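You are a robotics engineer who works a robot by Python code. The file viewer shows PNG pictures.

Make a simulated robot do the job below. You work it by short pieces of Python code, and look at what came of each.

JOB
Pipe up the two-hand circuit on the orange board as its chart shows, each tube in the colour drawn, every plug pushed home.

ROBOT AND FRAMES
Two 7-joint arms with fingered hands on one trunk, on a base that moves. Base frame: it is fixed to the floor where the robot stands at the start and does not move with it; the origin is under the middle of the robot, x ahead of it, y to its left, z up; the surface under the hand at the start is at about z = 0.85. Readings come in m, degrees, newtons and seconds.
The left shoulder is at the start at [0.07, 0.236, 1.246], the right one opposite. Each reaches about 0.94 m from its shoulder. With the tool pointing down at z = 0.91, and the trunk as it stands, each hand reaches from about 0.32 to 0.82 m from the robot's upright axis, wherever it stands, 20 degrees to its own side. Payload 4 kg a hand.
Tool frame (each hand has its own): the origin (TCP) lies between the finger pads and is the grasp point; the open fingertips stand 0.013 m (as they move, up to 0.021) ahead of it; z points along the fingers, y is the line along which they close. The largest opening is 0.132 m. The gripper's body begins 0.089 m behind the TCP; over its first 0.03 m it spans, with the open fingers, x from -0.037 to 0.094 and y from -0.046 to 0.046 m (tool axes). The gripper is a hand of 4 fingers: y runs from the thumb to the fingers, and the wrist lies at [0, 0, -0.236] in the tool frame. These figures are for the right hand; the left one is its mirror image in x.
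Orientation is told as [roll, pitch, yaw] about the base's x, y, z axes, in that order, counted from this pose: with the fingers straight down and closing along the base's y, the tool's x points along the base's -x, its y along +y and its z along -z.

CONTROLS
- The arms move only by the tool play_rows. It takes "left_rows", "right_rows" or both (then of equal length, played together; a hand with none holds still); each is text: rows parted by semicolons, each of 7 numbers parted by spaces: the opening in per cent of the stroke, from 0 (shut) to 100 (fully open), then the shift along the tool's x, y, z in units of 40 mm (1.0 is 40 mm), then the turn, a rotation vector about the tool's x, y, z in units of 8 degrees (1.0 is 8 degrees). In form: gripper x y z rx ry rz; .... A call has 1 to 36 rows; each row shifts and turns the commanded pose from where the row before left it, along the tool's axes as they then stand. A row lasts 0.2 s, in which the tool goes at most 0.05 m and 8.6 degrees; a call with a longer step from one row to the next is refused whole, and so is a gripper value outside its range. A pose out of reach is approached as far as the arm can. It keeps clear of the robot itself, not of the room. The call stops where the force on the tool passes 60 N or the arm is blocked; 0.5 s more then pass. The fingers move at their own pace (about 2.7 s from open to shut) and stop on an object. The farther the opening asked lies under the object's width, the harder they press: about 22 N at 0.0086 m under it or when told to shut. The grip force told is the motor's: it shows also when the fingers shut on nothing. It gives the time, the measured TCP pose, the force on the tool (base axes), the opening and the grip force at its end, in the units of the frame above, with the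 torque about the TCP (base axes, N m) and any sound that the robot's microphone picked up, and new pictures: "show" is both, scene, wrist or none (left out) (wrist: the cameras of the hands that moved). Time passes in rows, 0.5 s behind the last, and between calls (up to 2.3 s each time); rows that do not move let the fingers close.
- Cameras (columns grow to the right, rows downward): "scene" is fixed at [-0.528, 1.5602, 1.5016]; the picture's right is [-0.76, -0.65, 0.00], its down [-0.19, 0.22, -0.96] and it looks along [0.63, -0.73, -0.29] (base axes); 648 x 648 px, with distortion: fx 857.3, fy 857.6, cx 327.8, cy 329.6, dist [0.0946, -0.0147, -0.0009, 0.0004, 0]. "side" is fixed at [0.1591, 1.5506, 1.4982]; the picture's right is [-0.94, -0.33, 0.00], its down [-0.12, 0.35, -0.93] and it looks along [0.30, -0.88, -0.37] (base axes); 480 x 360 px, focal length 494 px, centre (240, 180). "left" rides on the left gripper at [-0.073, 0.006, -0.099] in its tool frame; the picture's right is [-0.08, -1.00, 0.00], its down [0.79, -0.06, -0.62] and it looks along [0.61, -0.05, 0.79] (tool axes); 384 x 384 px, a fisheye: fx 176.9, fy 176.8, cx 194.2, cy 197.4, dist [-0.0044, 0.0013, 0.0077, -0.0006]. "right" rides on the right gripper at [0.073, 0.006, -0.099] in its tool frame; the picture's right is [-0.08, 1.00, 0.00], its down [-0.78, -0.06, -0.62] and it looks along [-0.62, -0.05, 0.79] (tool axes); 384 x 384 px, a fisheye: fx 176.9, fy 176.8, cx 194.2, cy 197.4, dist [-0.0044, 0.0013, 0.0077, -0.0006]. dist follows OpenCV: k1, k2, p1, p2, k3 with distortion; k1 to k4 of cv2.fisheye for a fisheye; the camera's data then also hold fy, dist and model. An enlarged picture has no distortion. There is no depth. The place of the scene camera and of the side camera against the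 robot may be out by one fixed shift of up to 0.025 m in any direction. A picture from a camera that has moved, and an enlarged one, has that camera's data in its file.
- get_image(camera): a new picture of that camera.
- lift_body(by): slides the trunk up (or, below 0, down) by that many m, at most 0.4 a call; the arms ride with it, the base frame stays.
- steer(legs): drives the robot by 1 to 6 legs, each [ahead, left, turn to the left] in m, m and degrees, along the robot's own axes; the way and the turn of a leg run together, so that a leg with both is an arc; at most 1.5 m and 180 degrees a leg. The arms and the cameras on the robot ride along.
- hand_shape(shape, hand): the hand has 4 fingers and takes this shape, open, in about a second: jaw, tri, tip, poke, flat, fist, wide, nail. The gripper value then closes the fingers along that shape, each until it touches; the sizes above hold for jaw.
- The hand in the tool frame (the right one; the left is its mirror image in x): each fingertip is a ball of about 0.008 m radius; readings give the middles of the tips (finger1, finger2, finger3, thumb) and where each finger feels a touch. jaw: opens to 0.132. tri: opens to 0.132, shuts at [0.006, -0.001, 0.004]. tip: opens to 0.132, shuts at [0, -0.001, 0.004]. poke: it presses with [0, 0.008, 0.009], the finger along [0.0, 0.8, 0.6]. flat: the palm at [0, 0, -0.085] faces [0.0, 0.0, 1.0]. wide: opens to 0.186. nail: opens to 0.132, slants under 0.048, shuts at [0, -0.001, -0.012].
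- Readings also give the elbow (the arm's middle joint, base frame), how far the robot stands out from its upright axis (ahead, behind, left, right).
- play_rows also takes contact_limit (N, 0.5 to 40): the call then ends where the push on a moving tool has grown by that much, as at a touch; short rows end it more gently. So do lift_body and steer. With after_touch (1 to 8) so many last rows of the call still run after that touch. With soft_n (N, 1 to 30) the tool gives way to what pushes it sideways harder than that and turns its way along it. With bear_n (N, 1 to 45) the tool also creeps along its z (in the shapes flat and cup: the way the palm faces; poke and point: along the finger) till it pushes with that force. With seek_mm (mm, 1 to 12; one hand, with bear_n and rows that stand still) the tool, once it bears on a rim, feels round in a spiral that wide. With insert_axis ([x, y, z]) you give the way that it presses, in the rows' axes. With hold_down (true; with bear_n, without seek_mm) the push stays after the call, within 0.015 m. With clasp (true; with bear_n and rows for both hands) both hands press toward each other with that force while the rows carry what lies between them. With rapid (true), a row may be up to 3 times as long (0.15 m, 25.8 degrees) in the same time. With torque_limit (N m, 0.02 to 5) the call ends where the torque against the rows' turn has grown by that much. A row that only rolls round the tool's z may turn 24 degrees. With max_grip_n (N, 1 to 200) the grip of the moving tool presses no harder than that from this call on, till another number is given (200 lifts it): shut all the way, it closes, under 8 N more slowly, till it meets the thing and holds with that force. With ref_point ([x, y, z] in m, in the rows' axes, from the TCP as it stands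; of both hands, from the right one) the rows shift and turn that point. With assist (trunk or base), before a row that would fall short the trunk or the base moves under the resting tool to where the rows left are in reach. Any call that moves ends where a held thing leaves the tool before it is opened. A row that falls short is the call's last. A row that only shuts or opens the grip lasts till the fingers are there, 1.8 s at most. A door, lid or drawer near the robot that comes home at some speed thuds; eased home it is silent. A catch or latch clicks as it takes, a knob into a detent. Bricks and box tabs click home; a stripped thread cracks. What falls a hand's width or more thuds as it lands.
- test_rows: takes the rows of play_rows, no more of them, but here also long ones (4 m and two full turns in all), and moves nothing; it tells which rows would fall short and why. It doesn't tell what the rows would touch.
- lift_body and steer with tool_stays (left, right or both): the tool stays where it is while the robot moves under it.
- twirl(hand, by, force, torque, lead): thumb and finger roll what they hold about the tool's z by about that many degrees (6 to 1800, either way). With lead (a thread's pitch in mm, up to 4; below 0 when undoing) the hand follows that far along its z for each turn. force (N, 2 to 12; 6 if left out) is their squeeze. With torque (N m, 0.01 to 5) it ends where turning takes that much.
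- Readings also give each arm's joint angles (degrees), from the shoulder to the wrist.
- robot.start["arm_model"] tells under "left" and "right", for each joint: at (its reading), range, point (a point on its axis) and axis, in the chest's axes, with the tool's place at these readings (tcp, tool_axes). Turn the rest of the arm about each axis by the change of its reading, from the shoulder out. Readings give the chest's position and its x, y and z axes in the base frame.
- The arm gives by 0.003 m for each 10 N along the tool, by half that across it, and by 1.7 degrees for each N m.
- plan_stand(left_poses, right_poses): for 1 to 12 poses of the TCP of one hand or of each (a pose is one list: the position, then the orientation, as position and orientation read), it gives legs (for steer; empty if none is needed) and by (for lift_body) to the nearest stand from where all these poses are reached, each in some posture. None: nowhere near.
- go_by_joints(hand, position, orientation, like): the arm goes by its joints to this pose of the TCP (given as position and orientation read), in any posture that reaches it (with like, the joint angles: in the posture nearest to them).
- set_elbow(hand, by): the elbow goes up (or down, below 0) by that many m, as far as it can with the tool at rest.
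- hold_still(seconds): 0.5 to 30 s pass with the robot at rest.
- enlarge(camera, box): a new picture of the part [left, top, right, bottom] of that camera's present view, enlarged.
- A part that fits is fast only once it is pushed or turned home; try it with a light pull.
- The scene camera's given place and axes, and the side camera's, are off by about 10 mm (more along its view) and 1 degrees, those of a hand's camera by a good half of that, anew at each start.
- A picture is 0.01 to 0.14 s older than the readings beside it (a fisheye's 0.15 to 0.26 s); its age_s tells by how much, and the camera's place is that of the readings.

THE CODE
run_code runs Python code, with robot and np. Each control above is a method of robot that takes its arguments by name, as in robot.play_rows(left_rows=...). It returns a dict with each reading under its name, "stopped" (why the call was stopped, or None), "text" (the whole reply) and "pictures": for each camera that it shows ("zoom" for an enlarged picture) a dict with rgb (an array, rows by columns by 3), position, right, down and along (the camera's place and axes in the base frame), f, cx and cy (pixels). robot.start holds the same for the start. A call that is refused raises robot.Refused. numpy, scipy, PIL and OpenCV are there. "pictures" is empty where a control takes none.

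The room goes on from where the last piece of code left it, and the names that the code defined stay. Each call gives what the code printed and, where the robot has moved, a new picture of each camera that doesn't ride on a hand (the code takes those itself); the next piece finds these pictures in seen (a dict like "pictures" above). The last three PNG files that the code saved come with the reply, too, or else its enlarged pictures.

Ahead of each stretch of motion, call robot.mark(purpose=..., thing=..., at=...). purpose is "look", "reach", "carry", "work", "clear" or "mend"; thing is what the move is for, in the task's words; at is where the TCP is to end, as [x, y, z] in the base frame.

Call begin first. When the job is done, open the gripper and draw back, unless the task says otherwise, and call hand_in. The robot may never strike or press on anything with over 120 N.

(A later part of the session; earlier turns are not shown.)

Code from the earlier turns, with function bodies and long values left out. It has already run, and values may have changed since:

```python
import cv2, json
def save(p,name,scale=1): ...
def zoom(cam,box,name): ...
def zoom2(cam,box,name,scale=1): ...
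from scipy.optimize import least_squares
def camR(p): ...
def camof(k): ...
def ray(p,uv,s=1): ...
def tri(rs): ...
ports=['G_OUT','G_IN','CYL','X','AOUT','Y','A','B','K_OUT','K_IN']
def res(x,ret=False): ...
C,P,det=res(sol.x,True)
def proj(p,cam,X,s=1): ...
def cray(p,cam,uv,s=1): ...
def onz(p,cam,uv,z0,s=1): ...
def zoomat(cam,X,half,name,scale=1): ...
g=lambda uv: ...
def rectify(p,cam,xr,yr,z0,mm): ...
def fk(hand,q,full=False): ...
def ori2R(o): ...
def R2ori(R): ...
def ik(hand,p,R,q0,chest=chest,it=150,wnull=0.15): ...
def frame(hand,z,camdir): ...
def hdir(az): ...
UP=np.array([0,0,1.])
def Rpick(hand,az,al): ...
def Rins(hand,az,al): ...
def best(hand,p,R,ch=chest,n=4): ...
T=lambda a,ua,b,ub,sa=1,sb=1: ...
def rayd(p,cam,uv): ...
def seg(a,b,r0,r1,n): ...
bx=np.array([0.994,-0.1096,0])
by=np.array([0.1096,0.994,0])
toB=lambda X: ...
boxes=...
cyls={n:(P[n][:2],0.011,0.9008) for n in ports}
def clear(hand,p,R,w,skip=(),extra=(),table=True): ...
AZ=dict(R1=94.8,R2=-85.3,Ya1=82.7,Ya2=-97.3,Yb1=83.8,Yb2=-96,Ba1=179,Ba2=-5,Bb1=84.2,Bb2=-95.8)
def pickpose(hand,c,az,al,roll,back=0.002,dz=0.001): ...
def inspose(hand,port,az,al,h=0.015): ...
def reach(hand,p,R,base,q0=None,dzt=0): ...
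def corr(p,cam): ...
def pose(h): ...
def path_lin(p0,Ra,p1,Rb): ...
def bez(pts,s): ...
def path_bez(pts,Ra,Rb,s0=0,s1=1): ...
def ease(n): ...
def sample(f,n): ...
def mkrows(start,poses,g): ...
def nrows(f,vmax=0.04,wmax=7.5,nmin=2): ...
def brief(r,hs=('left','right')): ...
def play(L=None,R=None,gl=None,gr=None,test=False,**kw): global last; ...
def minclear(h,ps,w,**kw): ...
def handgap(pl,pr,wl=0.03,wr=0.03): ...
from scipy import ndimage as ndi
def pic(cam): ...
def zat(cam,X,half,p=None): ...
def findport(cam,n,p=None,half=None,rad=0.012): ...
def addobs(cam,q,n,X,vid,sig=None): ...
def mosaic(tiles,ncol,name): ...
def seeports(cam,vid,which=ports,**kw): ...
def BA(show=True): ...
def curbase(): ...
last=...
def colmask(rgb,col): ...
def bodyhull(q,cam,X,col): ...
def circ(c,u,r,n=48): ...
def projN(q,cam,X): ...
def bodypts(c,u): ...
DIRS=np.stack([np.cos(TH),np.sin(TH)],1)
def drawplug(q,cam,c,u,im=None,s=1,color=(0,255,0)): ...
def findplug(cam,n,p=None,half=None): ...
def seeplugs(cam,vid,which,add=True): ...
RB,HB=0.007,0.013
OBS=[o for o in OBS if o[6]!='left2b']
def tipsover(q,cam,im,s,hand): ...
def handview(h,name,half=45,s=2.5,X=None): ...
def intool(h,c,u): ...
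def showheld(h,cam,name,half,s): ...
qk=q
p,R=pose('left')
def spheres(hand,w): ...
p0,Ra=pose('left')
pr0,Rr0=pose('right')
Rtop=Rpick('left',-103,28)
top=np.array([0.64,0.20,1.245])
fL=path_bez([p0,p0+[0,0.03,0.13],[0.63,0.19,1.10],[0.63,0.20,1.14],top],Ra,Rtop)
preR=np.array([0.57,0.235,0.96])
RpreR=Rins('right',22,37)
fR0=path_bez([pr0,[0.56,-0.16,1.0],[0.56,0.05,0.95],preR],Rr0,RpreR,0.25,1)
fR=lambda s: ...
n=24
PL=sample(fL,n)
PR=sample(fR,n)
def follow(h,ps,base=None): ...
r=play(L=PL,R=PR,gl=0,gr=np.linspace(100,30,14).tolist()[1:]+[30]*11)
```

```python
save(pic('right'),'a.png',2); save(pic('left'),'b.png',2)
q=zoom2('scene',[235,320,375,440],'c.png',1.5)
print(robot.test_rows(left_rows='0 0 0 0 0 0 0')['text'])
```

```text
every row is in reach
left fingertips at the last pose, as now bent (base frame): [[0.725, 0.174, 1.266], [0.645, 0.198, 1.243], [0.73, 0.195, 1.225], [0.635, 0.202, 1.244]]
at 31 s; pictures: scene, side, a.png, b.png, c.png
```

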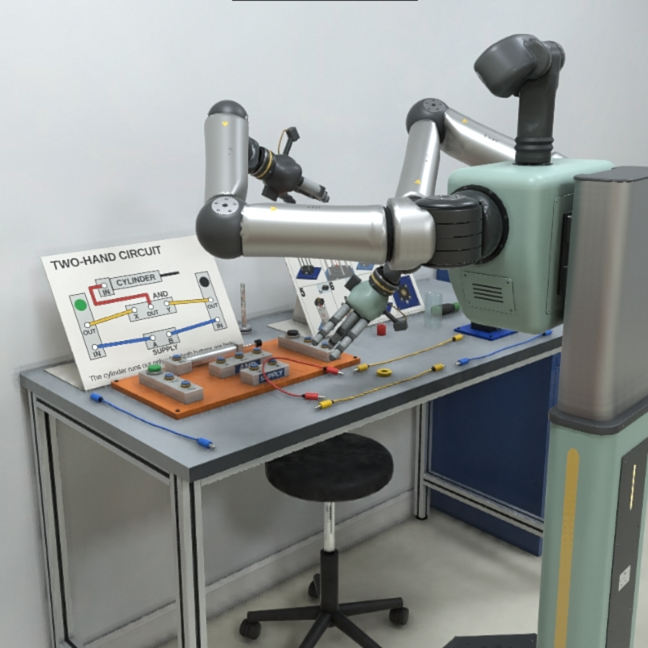

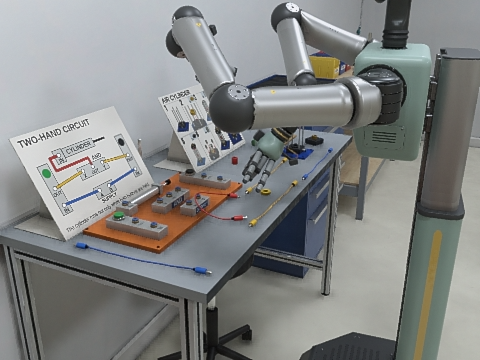

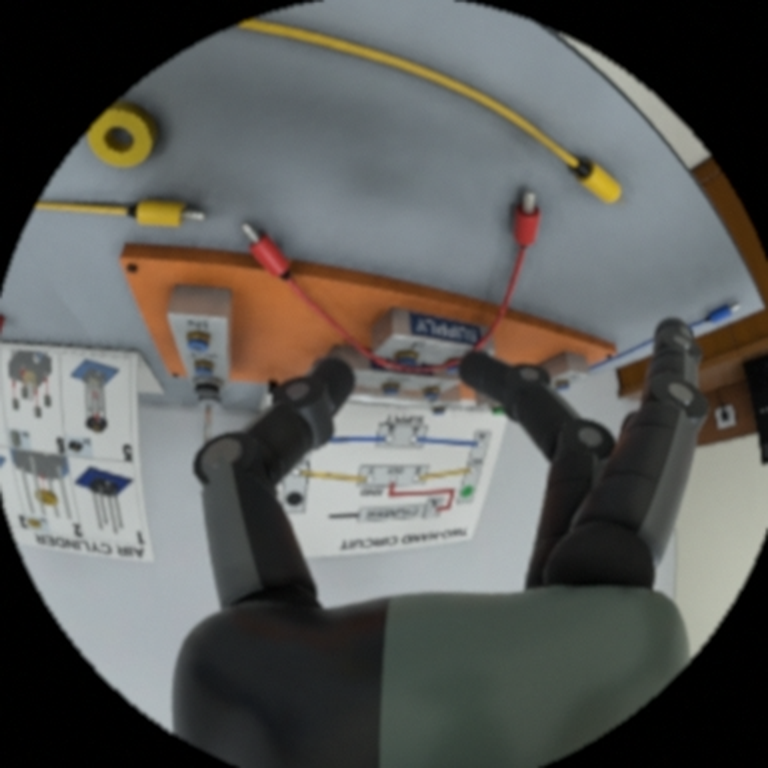

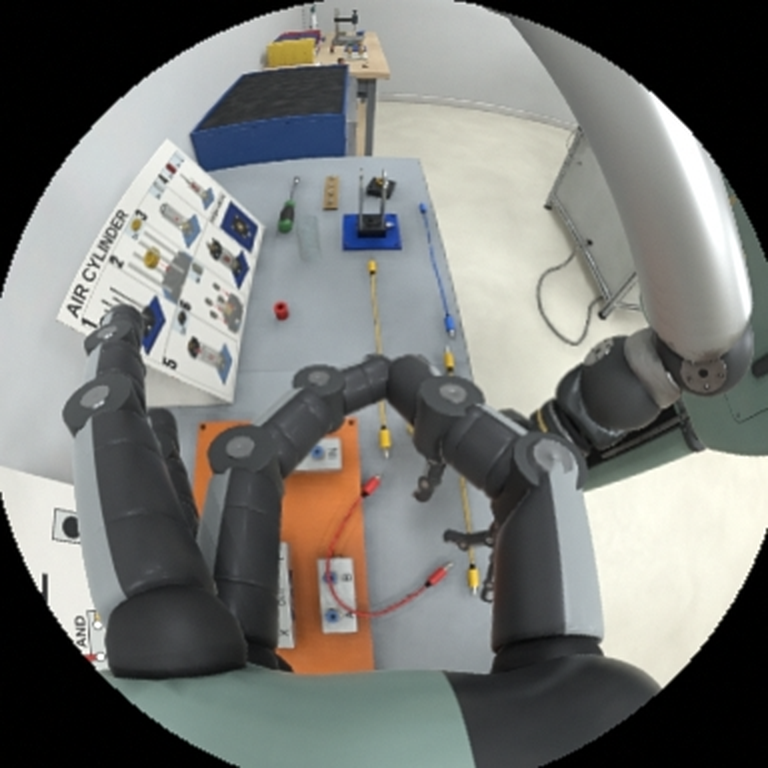

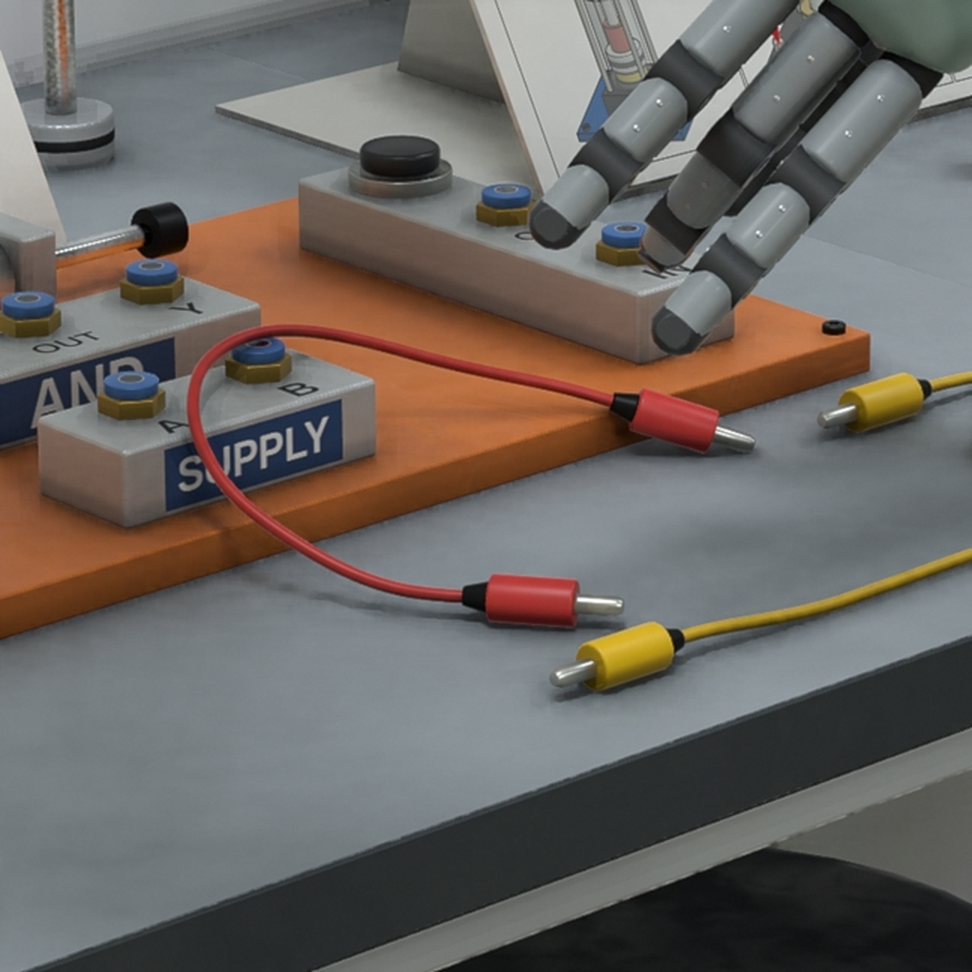

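```python
pS=pic('scene'); 
g1=onz(q,'scene',(532,600),0.861,1.5); g2=onz(q,'scene',(672,421),0.866,1.5); print(g1,g2)
def rimpts(c,u):
    return np.vstack([circ(c+u*HB,u,0.003),circ(c+u*(HB+0.012),u,0.003),circ(c+u*(HB+0.014),u,0.0018)])
def dirv(az,el): return np.cos(np.radians(el))*hdir(az)+np.sin(np.radians(el))*UP
def fitplug(c0,u0,col,views,iters=2,name='a.png',fixz=None,s=1):
    c=np.array(c0,float); u=np.array(u0,float); Q=[]
    for cam in views:
        p=pic(cam); t,_=corr(p,cam); half=int(np.clip(p['f']*0.04/np.linalg.norm(c-t),{'scene':30,'side':25}.get(cam,20),80))
        q=zat(cam,c,half,p)
        if q is None: continue
        h=bodyhull(q,cam,c,col); Q.append((cam,q,h))
    a=np.cross(u,[0.3,0.5,0.81]); a/=np.linalg.norm(a); b=np.cross(u,a)
    def un(x): v=u+a*x[3]+b*x[4]; return x[:3],v/np.linalg.norm(v)
    def f(x):
        cc,uu=un(x); r=[]
        for cam,q,h in Q:
            if h is None: continue
            t,Rc=corr(q,cam); mmpx=np.linalg.norm(cc-t)/q['f']*1000
            e=((projN(q,cam,bodypts(cc,uu))@DIRS.T).max(0)-(h@DIRS.T).max(0)-0.3)*mmpx
            r.append(e/0.15)
        r.append(x[3:]/0.3); r.append((x[:3]-c)/0.02)
        if fixz is not None: r.append([(cc[2]-fixz)/0.00002,uu[2]/0.001])
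        return np.concatenate(r)
    so=least_squares(f,np.r_[c,0,0],x_scale=[.001]*3+[.02]*2,loss='soft_l1'); so=least_squares(f,so.x,x_scale=[.001]*3+[.02]*2,loss='cauchy'); cc,uu=un(so.x)
    tiles=[]
    for cam,q,h in Q:
        im=drawplug(q,cam,cc,uu,s=2); H,W=im.shape[:2]; im=cv2.resize(im[:,(W-H)//2:(W+H)//2],(600,600),interpolation=cv2.INTER_AREA); cv2.putText(im,cam+(' -' if h is None else ''),(3,20),0,0.7,(255,255,0),1); tiles.append(im)
    mosaic(tiles,len(tiles),name)
    print('plug',cc,'az %.1f el %.1f'%(np.degrees(np.arctan2(uu[1],uu[0])),np.degrees(np.arcsin(uu[2]))))
    return cc,uu,Q
t1=seeports('left','left4',['A','K_IN','K_OUT','X','Y','AOUT']); t2=seeports('right','right4',ports); mosaic(t1+t2,8,'c.png')
BA()
Rc=fitplug(g1,hdir(-140),'R',['scene','side','left','right'],name='a.png')
Rd=fitplug(g2,dirv(-130,-15),'R',['scene','side','left','right'],name='b.png')
```

```text
[0.5709 0.3188 0.861 ] [0.6342 0.1808 0.866 ]
left A [1.5 0.2]; left K_IN [1.6 0.3]; 

scene [10.6  8.5 12.1] [0.12 0.12 0.06]
side [8.6 7.2 5.9] [ 0.29  0.54 -0.08]
left [-1.3 -1.2  4.3] [-0.17 -0.45  0.02]
right [ -6.3   0.4 -10.8] [-0.09 -0.63 -0.17]
{'G_OUT': [0.8031, 0.4956, 0.9012], 'G_IN': [0.7433, 0.5025, 0.9013], 'CYL': [0.8884, 0.4053, 0.9012], 'X': [0.802, 0.3547, 0.9012], 'AOUT': [0.7963, 0.305, 0.9012], 'Y': [0.7906, 0.2552, 0.9012], 'A': [0.7145, 0.3394, 0.9013], 'B': [0.7088, 0.2898, 0.9013], 'K_OUT': [0.7596, 0.1176, 0.9012], 'K_IN': [0.6999, 0.1244, 0.9012], 'R1': [0.6165, 0.2555, 0.8584], 'R2': [0.6427, -0.0823, 0.8586], 'Ya1': [0.5201, 0.3333, 0.8584], 'Ya2': [0.4756, -0.003, 0.8584], 'Yb1': [0.6039, 0.1093, 0.8584], 'Yb2': [0.5659, -0.2272, 0.8585], 'Ba1': [0.5615, 0.6148, 0.8583], 'Ba2': [0.9001, 0.6062, 0.8584], 'Bb1': [0.4545, -0.0759, 0.8583], 'Bb2': [0.4186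, -0.4128, 0.8584]}
worst [('right0', 'AOUT', np.float64(5.0)), ('right0', 'X', np.float64(4.5)), ('right0', 'G_IN', np.float64(3.9)), ('right0', 'A', np.float64(3.9)), ('right0', 'R1', np.float64(3.6))] views max 0.0002 0.04
plug [0.5703 0.3172 0.8583] az -149.6 el -0.7
plug [0.6362 0.1744 0.8612] az -136.6 el -15.9
at 31 s; pictures: c.png
```

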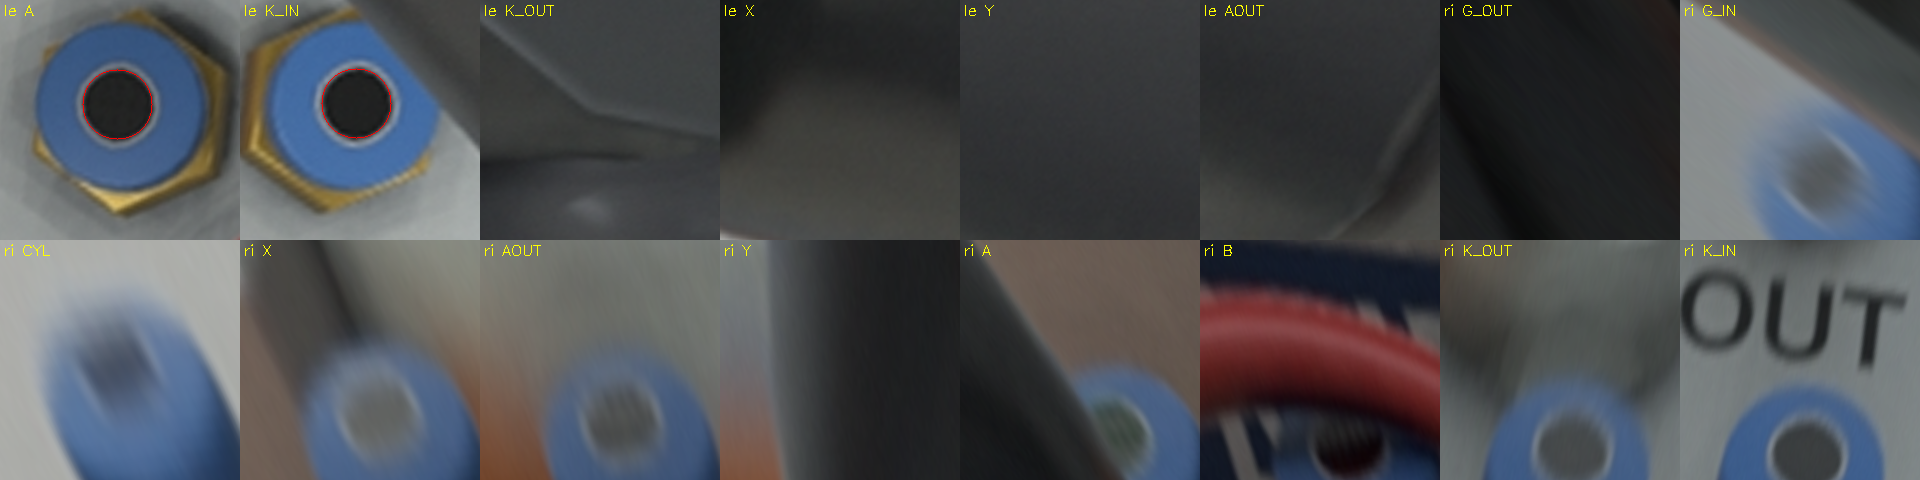

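```python
OBS=[o for o in OBS if not (o[6]=='right0' and o[3] in ports+['R1','S_FL','Ya1'])]
def findport(cam,n,p=None,half=None,rad=0.014):
    half=half or {'scene':30,'side':25}.get(cam,20)
    q=zat(cam,P[n],half,p)
    if q is None: return None,None,None
    mm=0.1; c=P[n]; N=int(round(rad*2e4)); im=rectify(q,cam,(c[0]-rad,c[0]+rad),(c[1]-rad,c[1]+rad),c[2],mm)[:N,:N].copy()
    f=cv2.GaussianBlur(im,(0,0),1.5).astype(float); b=(f[...,2]-f[...,0])/(f[...,2]+f[...,0]+10); X=None
    for th in (0.2,0.16,0.25,0.12):
        blue=b>th; holes=ndi.binary_fill_holes(blue)&~blue; lb,k=ndi.label(holes)
        for i in range(1,k+1):
            m=lb==i; a=m.sum()*mm*mm
            if 30<a<80:
                r,cc=ndi.center_of_mass(m); X=np.array([c[0]+rad-r*mm/1000,c[1]+rad-cc*mm/1000,c[2]]); cv2.circle(im,(int(cc),int(r)),35,(255,0,0),1)
        if X is not None: break
    im=cv2.resize(im,(240,240),interpolation=cv2.INTER_AREA); cv2.putText(im,cam[:2]+' '+n,(3,15),0,0.5,(255,255,0),1)
    return X,q,im
t2=seeports('right','right4',['CYL','X','AOUT','K_OUT','K_IN'],rad=0.02); mosaic(t2,5,'c.png')
_=seeplugs('right','right4',['Yb1','Ya1','Ba1']); _=seeplugs('left','left4',['Yb1','Ya1','Bb1'])
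BA()
_mos=mosaic
def mosaic(tiles,ncol,name):
    while ncol*tiles[0].shape[1]>1900: ncol=(ncol+1)//2
    _mos(tiles,ncol,name)
Rc=fitplug(Rc[0],Rc[1],'R',['scene','side','left','right'],name='a.png')
Rd=fitplug(Rd[0],Rd[1],'R',['scene','side','left','right'],name='b.png')
```

```text
right AOUT [-3.1 -1.5]; right K_OUT [-5.6 -1.1]; right K_IN [-6.7 -0.6]; 
right Yb1 [-5.7  0.1] az 84.1 rms 0.68 grow -1.0
right Ya1 [-3.8 -3.4] az 81.3 rms 1.94 grow -2.0
right Ba1 [-3.5 -7. ] az 179.2 rms 0.51 grow -0.3
left Yb1 [ 0.9 -0.2] az 83.3 rms 0.48 grow 0.3
left Ya1 [ 1.5 -0.4] az 82.7 rms 0.37 grow 0.1
left Bb1 [0.9 0.5] az 83.4 rms 0.59 grow 0.6
scene [11.2 11.5 13.7] [0.16 0.14 0.09]
side [9.2 9.5 8. ] [ 0.32  0.55 -0.04]
left [-0.5 -1.5  6.2] [-0.14 -0.46  0.03]
right [-7.2  2.7 -7.7] [ 0.45 -0.57 -0.2 ]
{'G_OUT': [0.8023, 0.4946, 0.8996], 'G_IN': [0.7425, 0.5015, 0.8996], 'CYL': [0.8877, 0.4041, 0.8996], 'X': [0.8012, 0.3536, 0.8996], 'AOUT': [0.7955, 0.3039, 0.8996], 'Y': [0.7898, 0.2542, 0.8996], 'A': [0.7138, 0.3385, 0.8997], 'B': [0.708, 0.2888, 0.8997], 'K_OUT': [0.7588, 0.1167, 0.8996], 'K_IN': [0.6992, 0.1235, 0.8996], 'R1': [0.6159, 0.2544, 0.8565], 'R2': [0.642, -0.0831, 0.8566], 'Ya1': [0.5199, 0.332, 0.8564], 'Ya2': [0.475, -0.0038, 0.8565], 'Yb1': [0.6033, 0.1083, 0.8565], 'Yb2': [0.5655, -0.2281, 0.8566], 'Ba1': [0.5612, 0.6134, 0.8563], 'Ba2': [0.8998, 0.6045, 0.8565], 'Bb1': [0.4539, -0.0767, 0.8564], 'Bb2': [0.4181, -0.4145, 0.8565]}
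worst [('left0', 'R2', np.float64(3.1)), ('right0', 'Yb1', np.float64(2.7)), ('side0', 'R1', np.float64(2.1)), ('right0', 'Yb1', np.float64(1.9)), ('side0', 'Ya2', np.float64(1.6))] views max 0.0002 0.05
plug [0.5695 0.3161 0.8565] az -149.3 el -0.6
plug [0.6356 0.1737 0.8604] az -137.1 el -21.1
at 31 s; pictures: c.png, a.png, b.png
```

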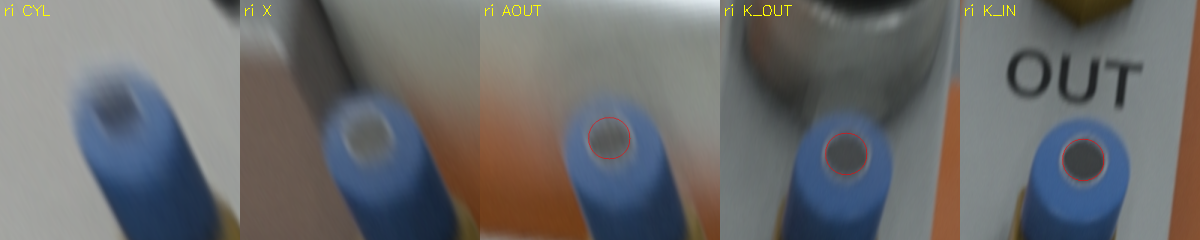

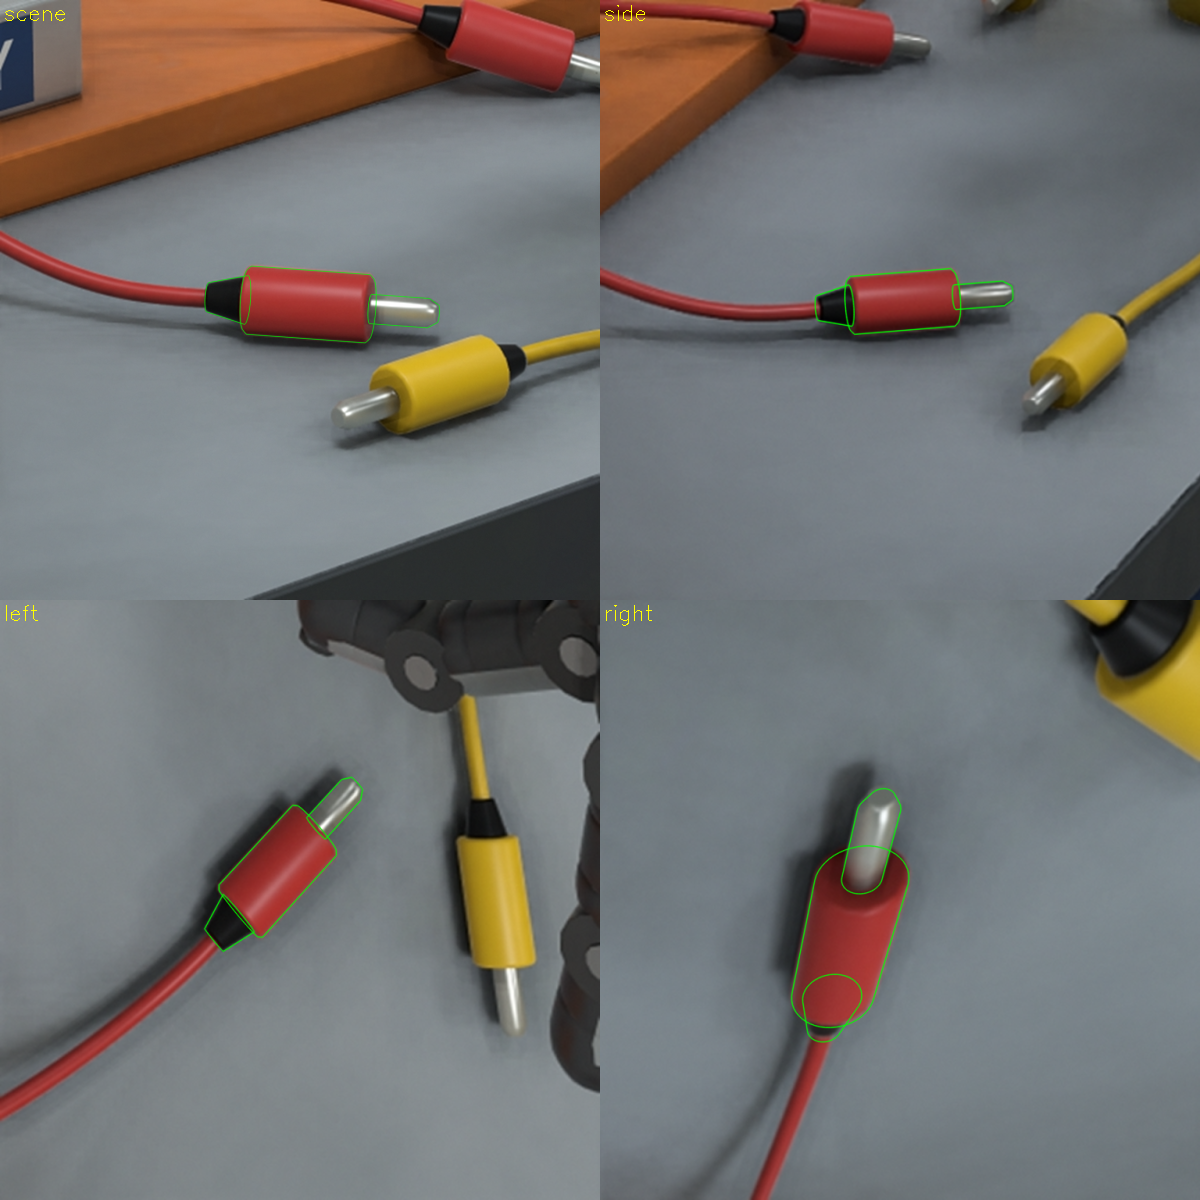

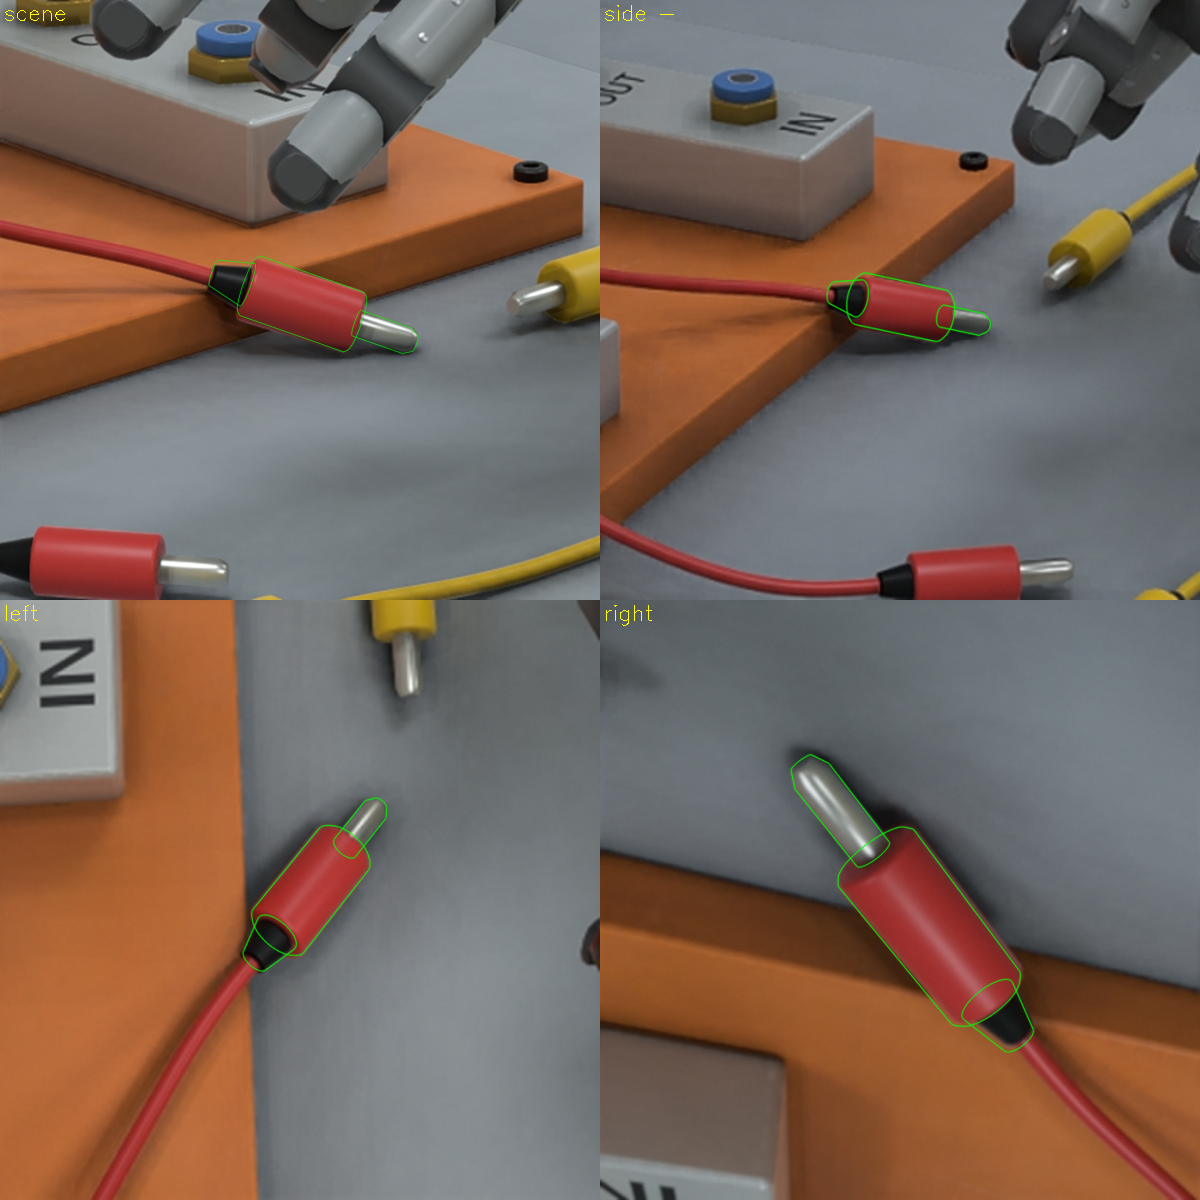

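```python
zt=0.8495
pR,RR_=pose('right'); pL,RL_=pose('left')
qa=zat('left',pR+RR_@np.array([0,0,-0.005]),20); save(qa,'a.png',2.5)
qb=zat('right',pR+RR_@np.array([0,0,-0.005]),60); save(qb,'b.png',2.5)
qc=zat('scene',pL,27); save(qc,'c.png',1.5)
print(last['right_fingertips'])
```

```text
[[0.0229, 0.0975, -0.0076], [0.0003, 0.0265, 0.005], [-0.0226, 0.0983, -0.0088], [-0.0002, -0.0291, 0.0043]]
at 31 s; pictures: a.png, b.png, c.png
```

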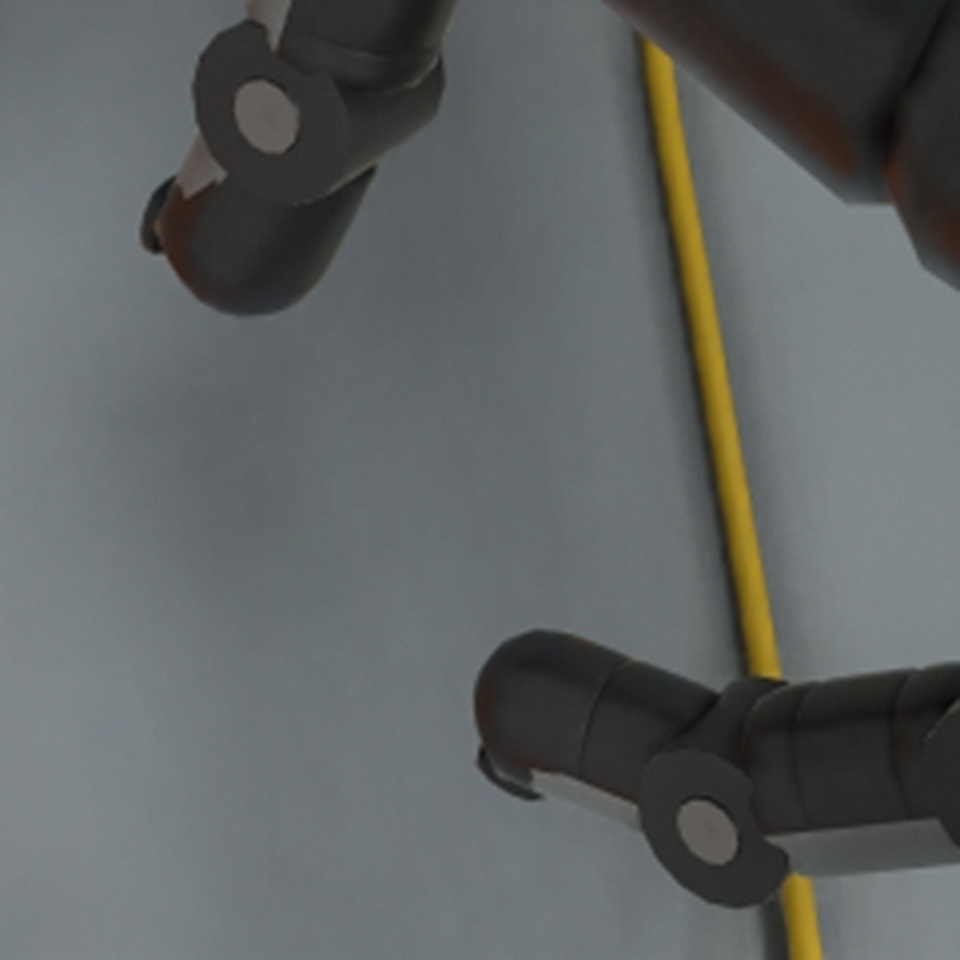

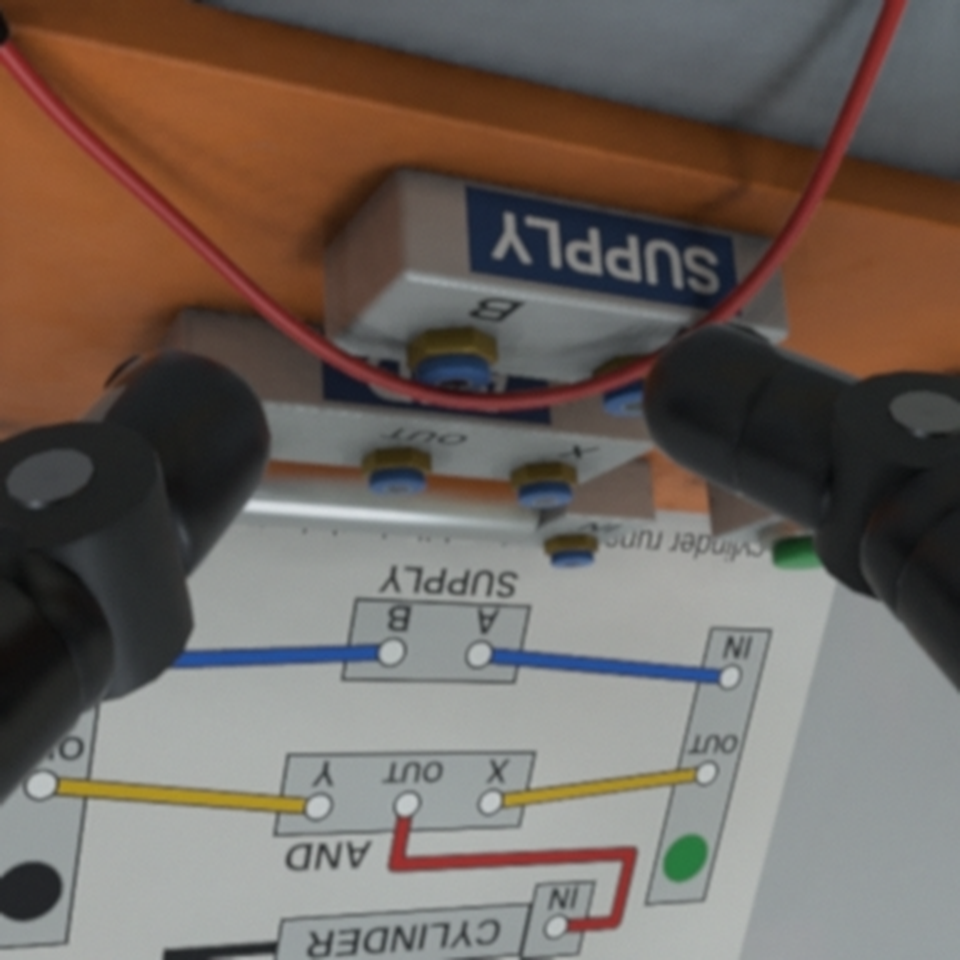

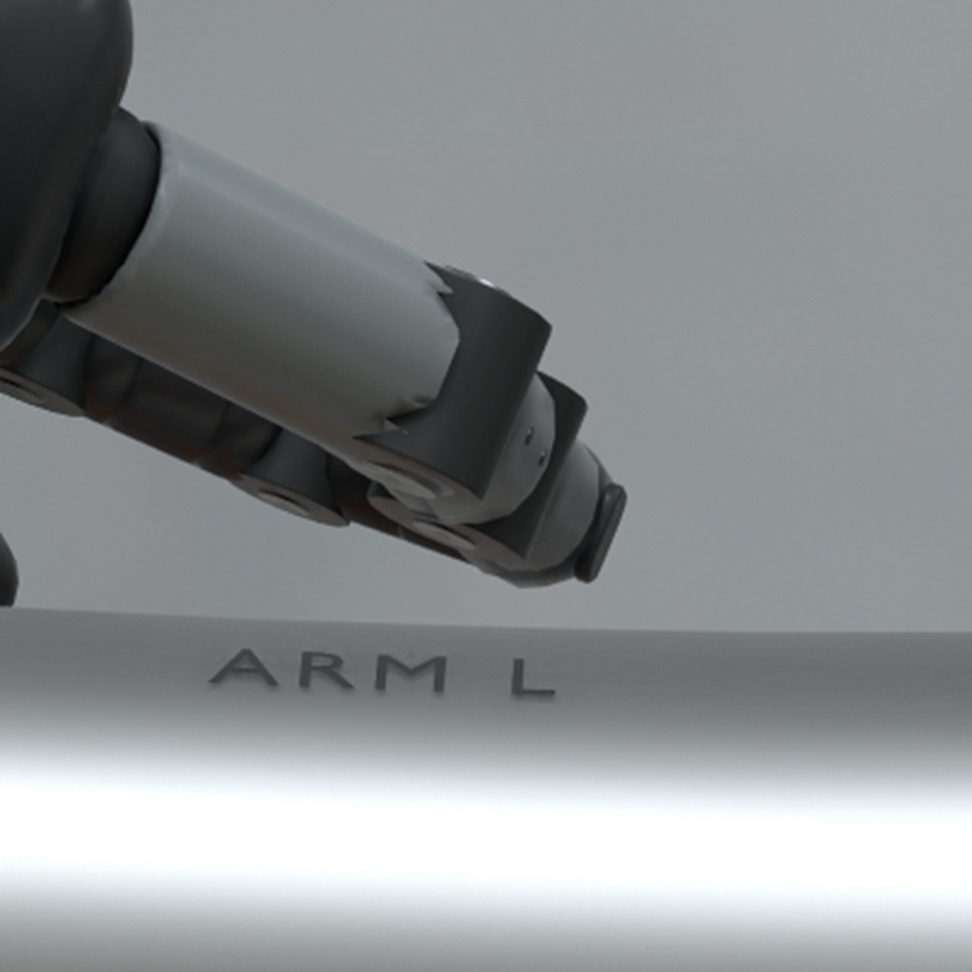

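```python
P['Rc']=np.r_[Rc[0][:2],0.8565]; AZ['Rc']=-149.3
for k in list(cyls):
    if k in ports: cyls[k]=(P[k][:2],0.011,0.8997)
B0=P['K_IN']*[1,1,0]-bx*0.0466-by*0.05
boxes={k:(lo,[hi[0],hi[1],hi[2]-(0.002 if hi[2]<0.895 else 0)]) for k,(lo,hi) in boxes.items()}
for al in (42,60,75,90):
    p,R=pickpose('left',P['Rc'],AZ['Rc'],min(al,89.9),6 if al<50 else 0,dz=0.005)
    m,qq_=reach('left',p,R,curbase()); print(al,round(m),qq_.round(0),clear('left',p,R,0.024))
    p,R=pickpose('right',P['Rc'],AZ['Rc']+180,min(180-al,179),0,dz=0.005) if al==90 else (None,None)
pL0,RL0=pose('left'); pR0,RR0=pose('right')
_,Rl1=pickpose('left',P['Rc'],-142,52,4); pl1=P['Rc']+[0.005,0.0,0.10]
pr1=np.array([0.56,0.08,0.97]); Rr1=Rins('right',40,37)
fL=path_bez([pL0,pL0+[0,0.1,-0.05],pl1+[0,0,0.08],pl1],RL0,Rl1); fR0=path_lin(pR0,RR0,pr1,Rr1); fR=lambda s:fR0(min(1,s*1.5))
n=14; PL=sample(fL,n); PR=sample(fR,n)
print(nrows(fL),min(handgap(a,b,0.13,0.04) for a,b in zip(PL,PR)),minclear('left',PL,0.1))
print(play(L=PL,R=PR,gl=18,test=True))
```

```text
42 15 [  91.   33. -122.   77.  -69.   55.   69.] [(np.float64(-4.9), 'table', 'idle2'), (np.float64(1.5), 'board', 'idle'), (np.float64(10.5), 'SUP', 'back')]
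60 14 [  93.   38. -114.   94.  -70.   31.   86.] [(np.float64(-7.6), 'table', 'idle2'), (np.float64(0.4), 'board', 'idle'), (np.float64(21.7), 'SUP', 'idle')]
75 14 [  95.   40. -111.  107.  -70.   13.   97.] [(np.float64(-2.0), 'table', 'idle2'), (np.float64(3.6), 'board', 'idle'), (np.float64(26.4), 'SUP', 'idle')]
90 13 [  97.   38. -113.  118.  -71.   -3.  109.] [(np.float64(4.0), 'table', 'idle2'), (np.float64(9.6), 'board', 'idle'), (np.float64(33.2), 'SUP', 'idle')]
13 (105, 'idle2', 'idle2') (np.float64(63.3), 'SUP', 'idle2', 13)
right hand would fall short: row 8, 9 (row 8: joint 4 at its end (1 is at the shoulder); short by 0.016 m and 2.0 degrees; the last pose is in reach with the trunk moved by 0.05 m; with assist the robot looks for a place from which the rows are in reach)
left fingertips at the last pose, as now bent (base frame): [[0.615, 0.238, 0.977], [0.576, 0.311, 0.953], [0.645, 0.259, 0.949], [0.571, 0.321, 0.954]]
right fingertips at the last pose, as now bent (base frame): [[0.474, 0.142, 0.967], [0.544, 0.103, 0.967], [0.502, 0.166, 0.995], [0.58, 0.06, 0.968]]
at 31 s; pictures: scene, side
```

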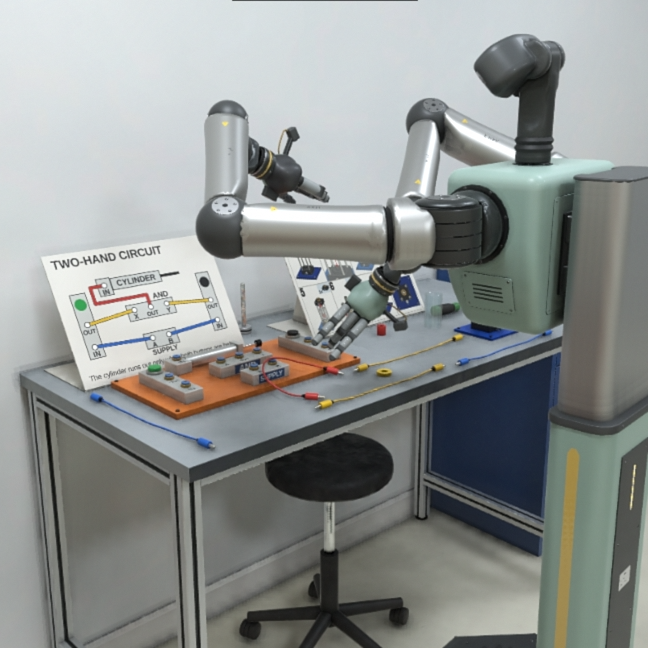

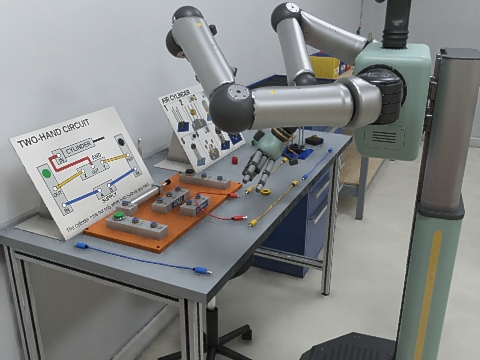

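```python
pr1=np.array([0.60,0.085,0.965]); Rr1=Rins('right',45,37)
fR0=path_lin(pR0,RR0,pr1,Rr1); PR=sample(fR,n)
print(min(handgap(a,b,0.13,0.04) for a,b in zip(PL,PR)),minclear('right',PR,0.04))
tt=play(L=PL,R=PR,gl=18,test=True); print(tt)
if 'short' not in tt:
    robot.mark(purpose='mend',thing='red tube that fell: reach for its plug again',at=P['Rc'].tolist())
    last=robot.hand_shape(shape='nail',hand='left'); print(last['left_width'],last['left_fingertips'],last.get('sound'))
    r=play(L=PL+[PL[-1]]*2,R=PR+[PR[-1]]*2,gl=18); brief(r); print(r['left_fingertips'])
    p,R=pose('left'); qa=zat('left',p+R@np.array([0,0,-0.012]),60); save(qa,'a.png',2.5)
    qb=zat('right',p,22); save(qb,'b.png',2.5)
    qc=zat('scene',p,35); save(qc,'c.png',1.5)
```

```text
(83, 'idle2', 'idle2') (np.float64(80.7), 'ring', 'idle2', 8)
every row is in reach
left fingertips at the last pose, as now bent (base frame): [[0.615, 0.238, 0.977], [0.576, 0.311, 0.953], [0.645, 0.259, 0.949], [0.571, 0.321, 0.954]]
right fingertips at the last pose, as now bent (base frame): [[0.509, 0.139, 0.962], [0.582, 0.107, 0.962], [0.535, 0.166, 0.99], [0.621, 0.067, 0.963]]
0.1322 [[-0.0229, 0.1002, -0.0102], [0.0004, 0.0705, 0.0066], [0.023, 0.1014, -0.0109], [0.0003, -0.0678, 0.0072]] None
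stopped: None t 36.1 {}
left ('position', [0.5749, 0.3187, 0.9561]) ('orientation', [4.7, -38.0, -144.6]) ('force', [-0.4, 1.1, 0.3]) ('width', 0.0241) ('finger_force', 0.0) ('joint angles', [103.3, 45.3, -113.8, 99.8, -68.6, 44.5, 93.2])
right ('position', [0.5997, 0.0845, 0.9659]) ('orientation', [0.3, -37.1, 45.0]) ('force', [0.2, 0.0, -0.5]) ('width', 0.0394) ('finger_force', 0.1) ('joint angles', [114.4, 44.5, -124.3, 138.7, -37.1, -25.1, 36.8])
[[-0.023, 0.1021, -0.0116], [0.0001, 0.0199, -0.0108], [0.0229, 0.1012, -0.0104], [0.0002, -0.0218, -0.013]]
at 36 s; pictures: scene, side, a.png, b.png, c.png
```

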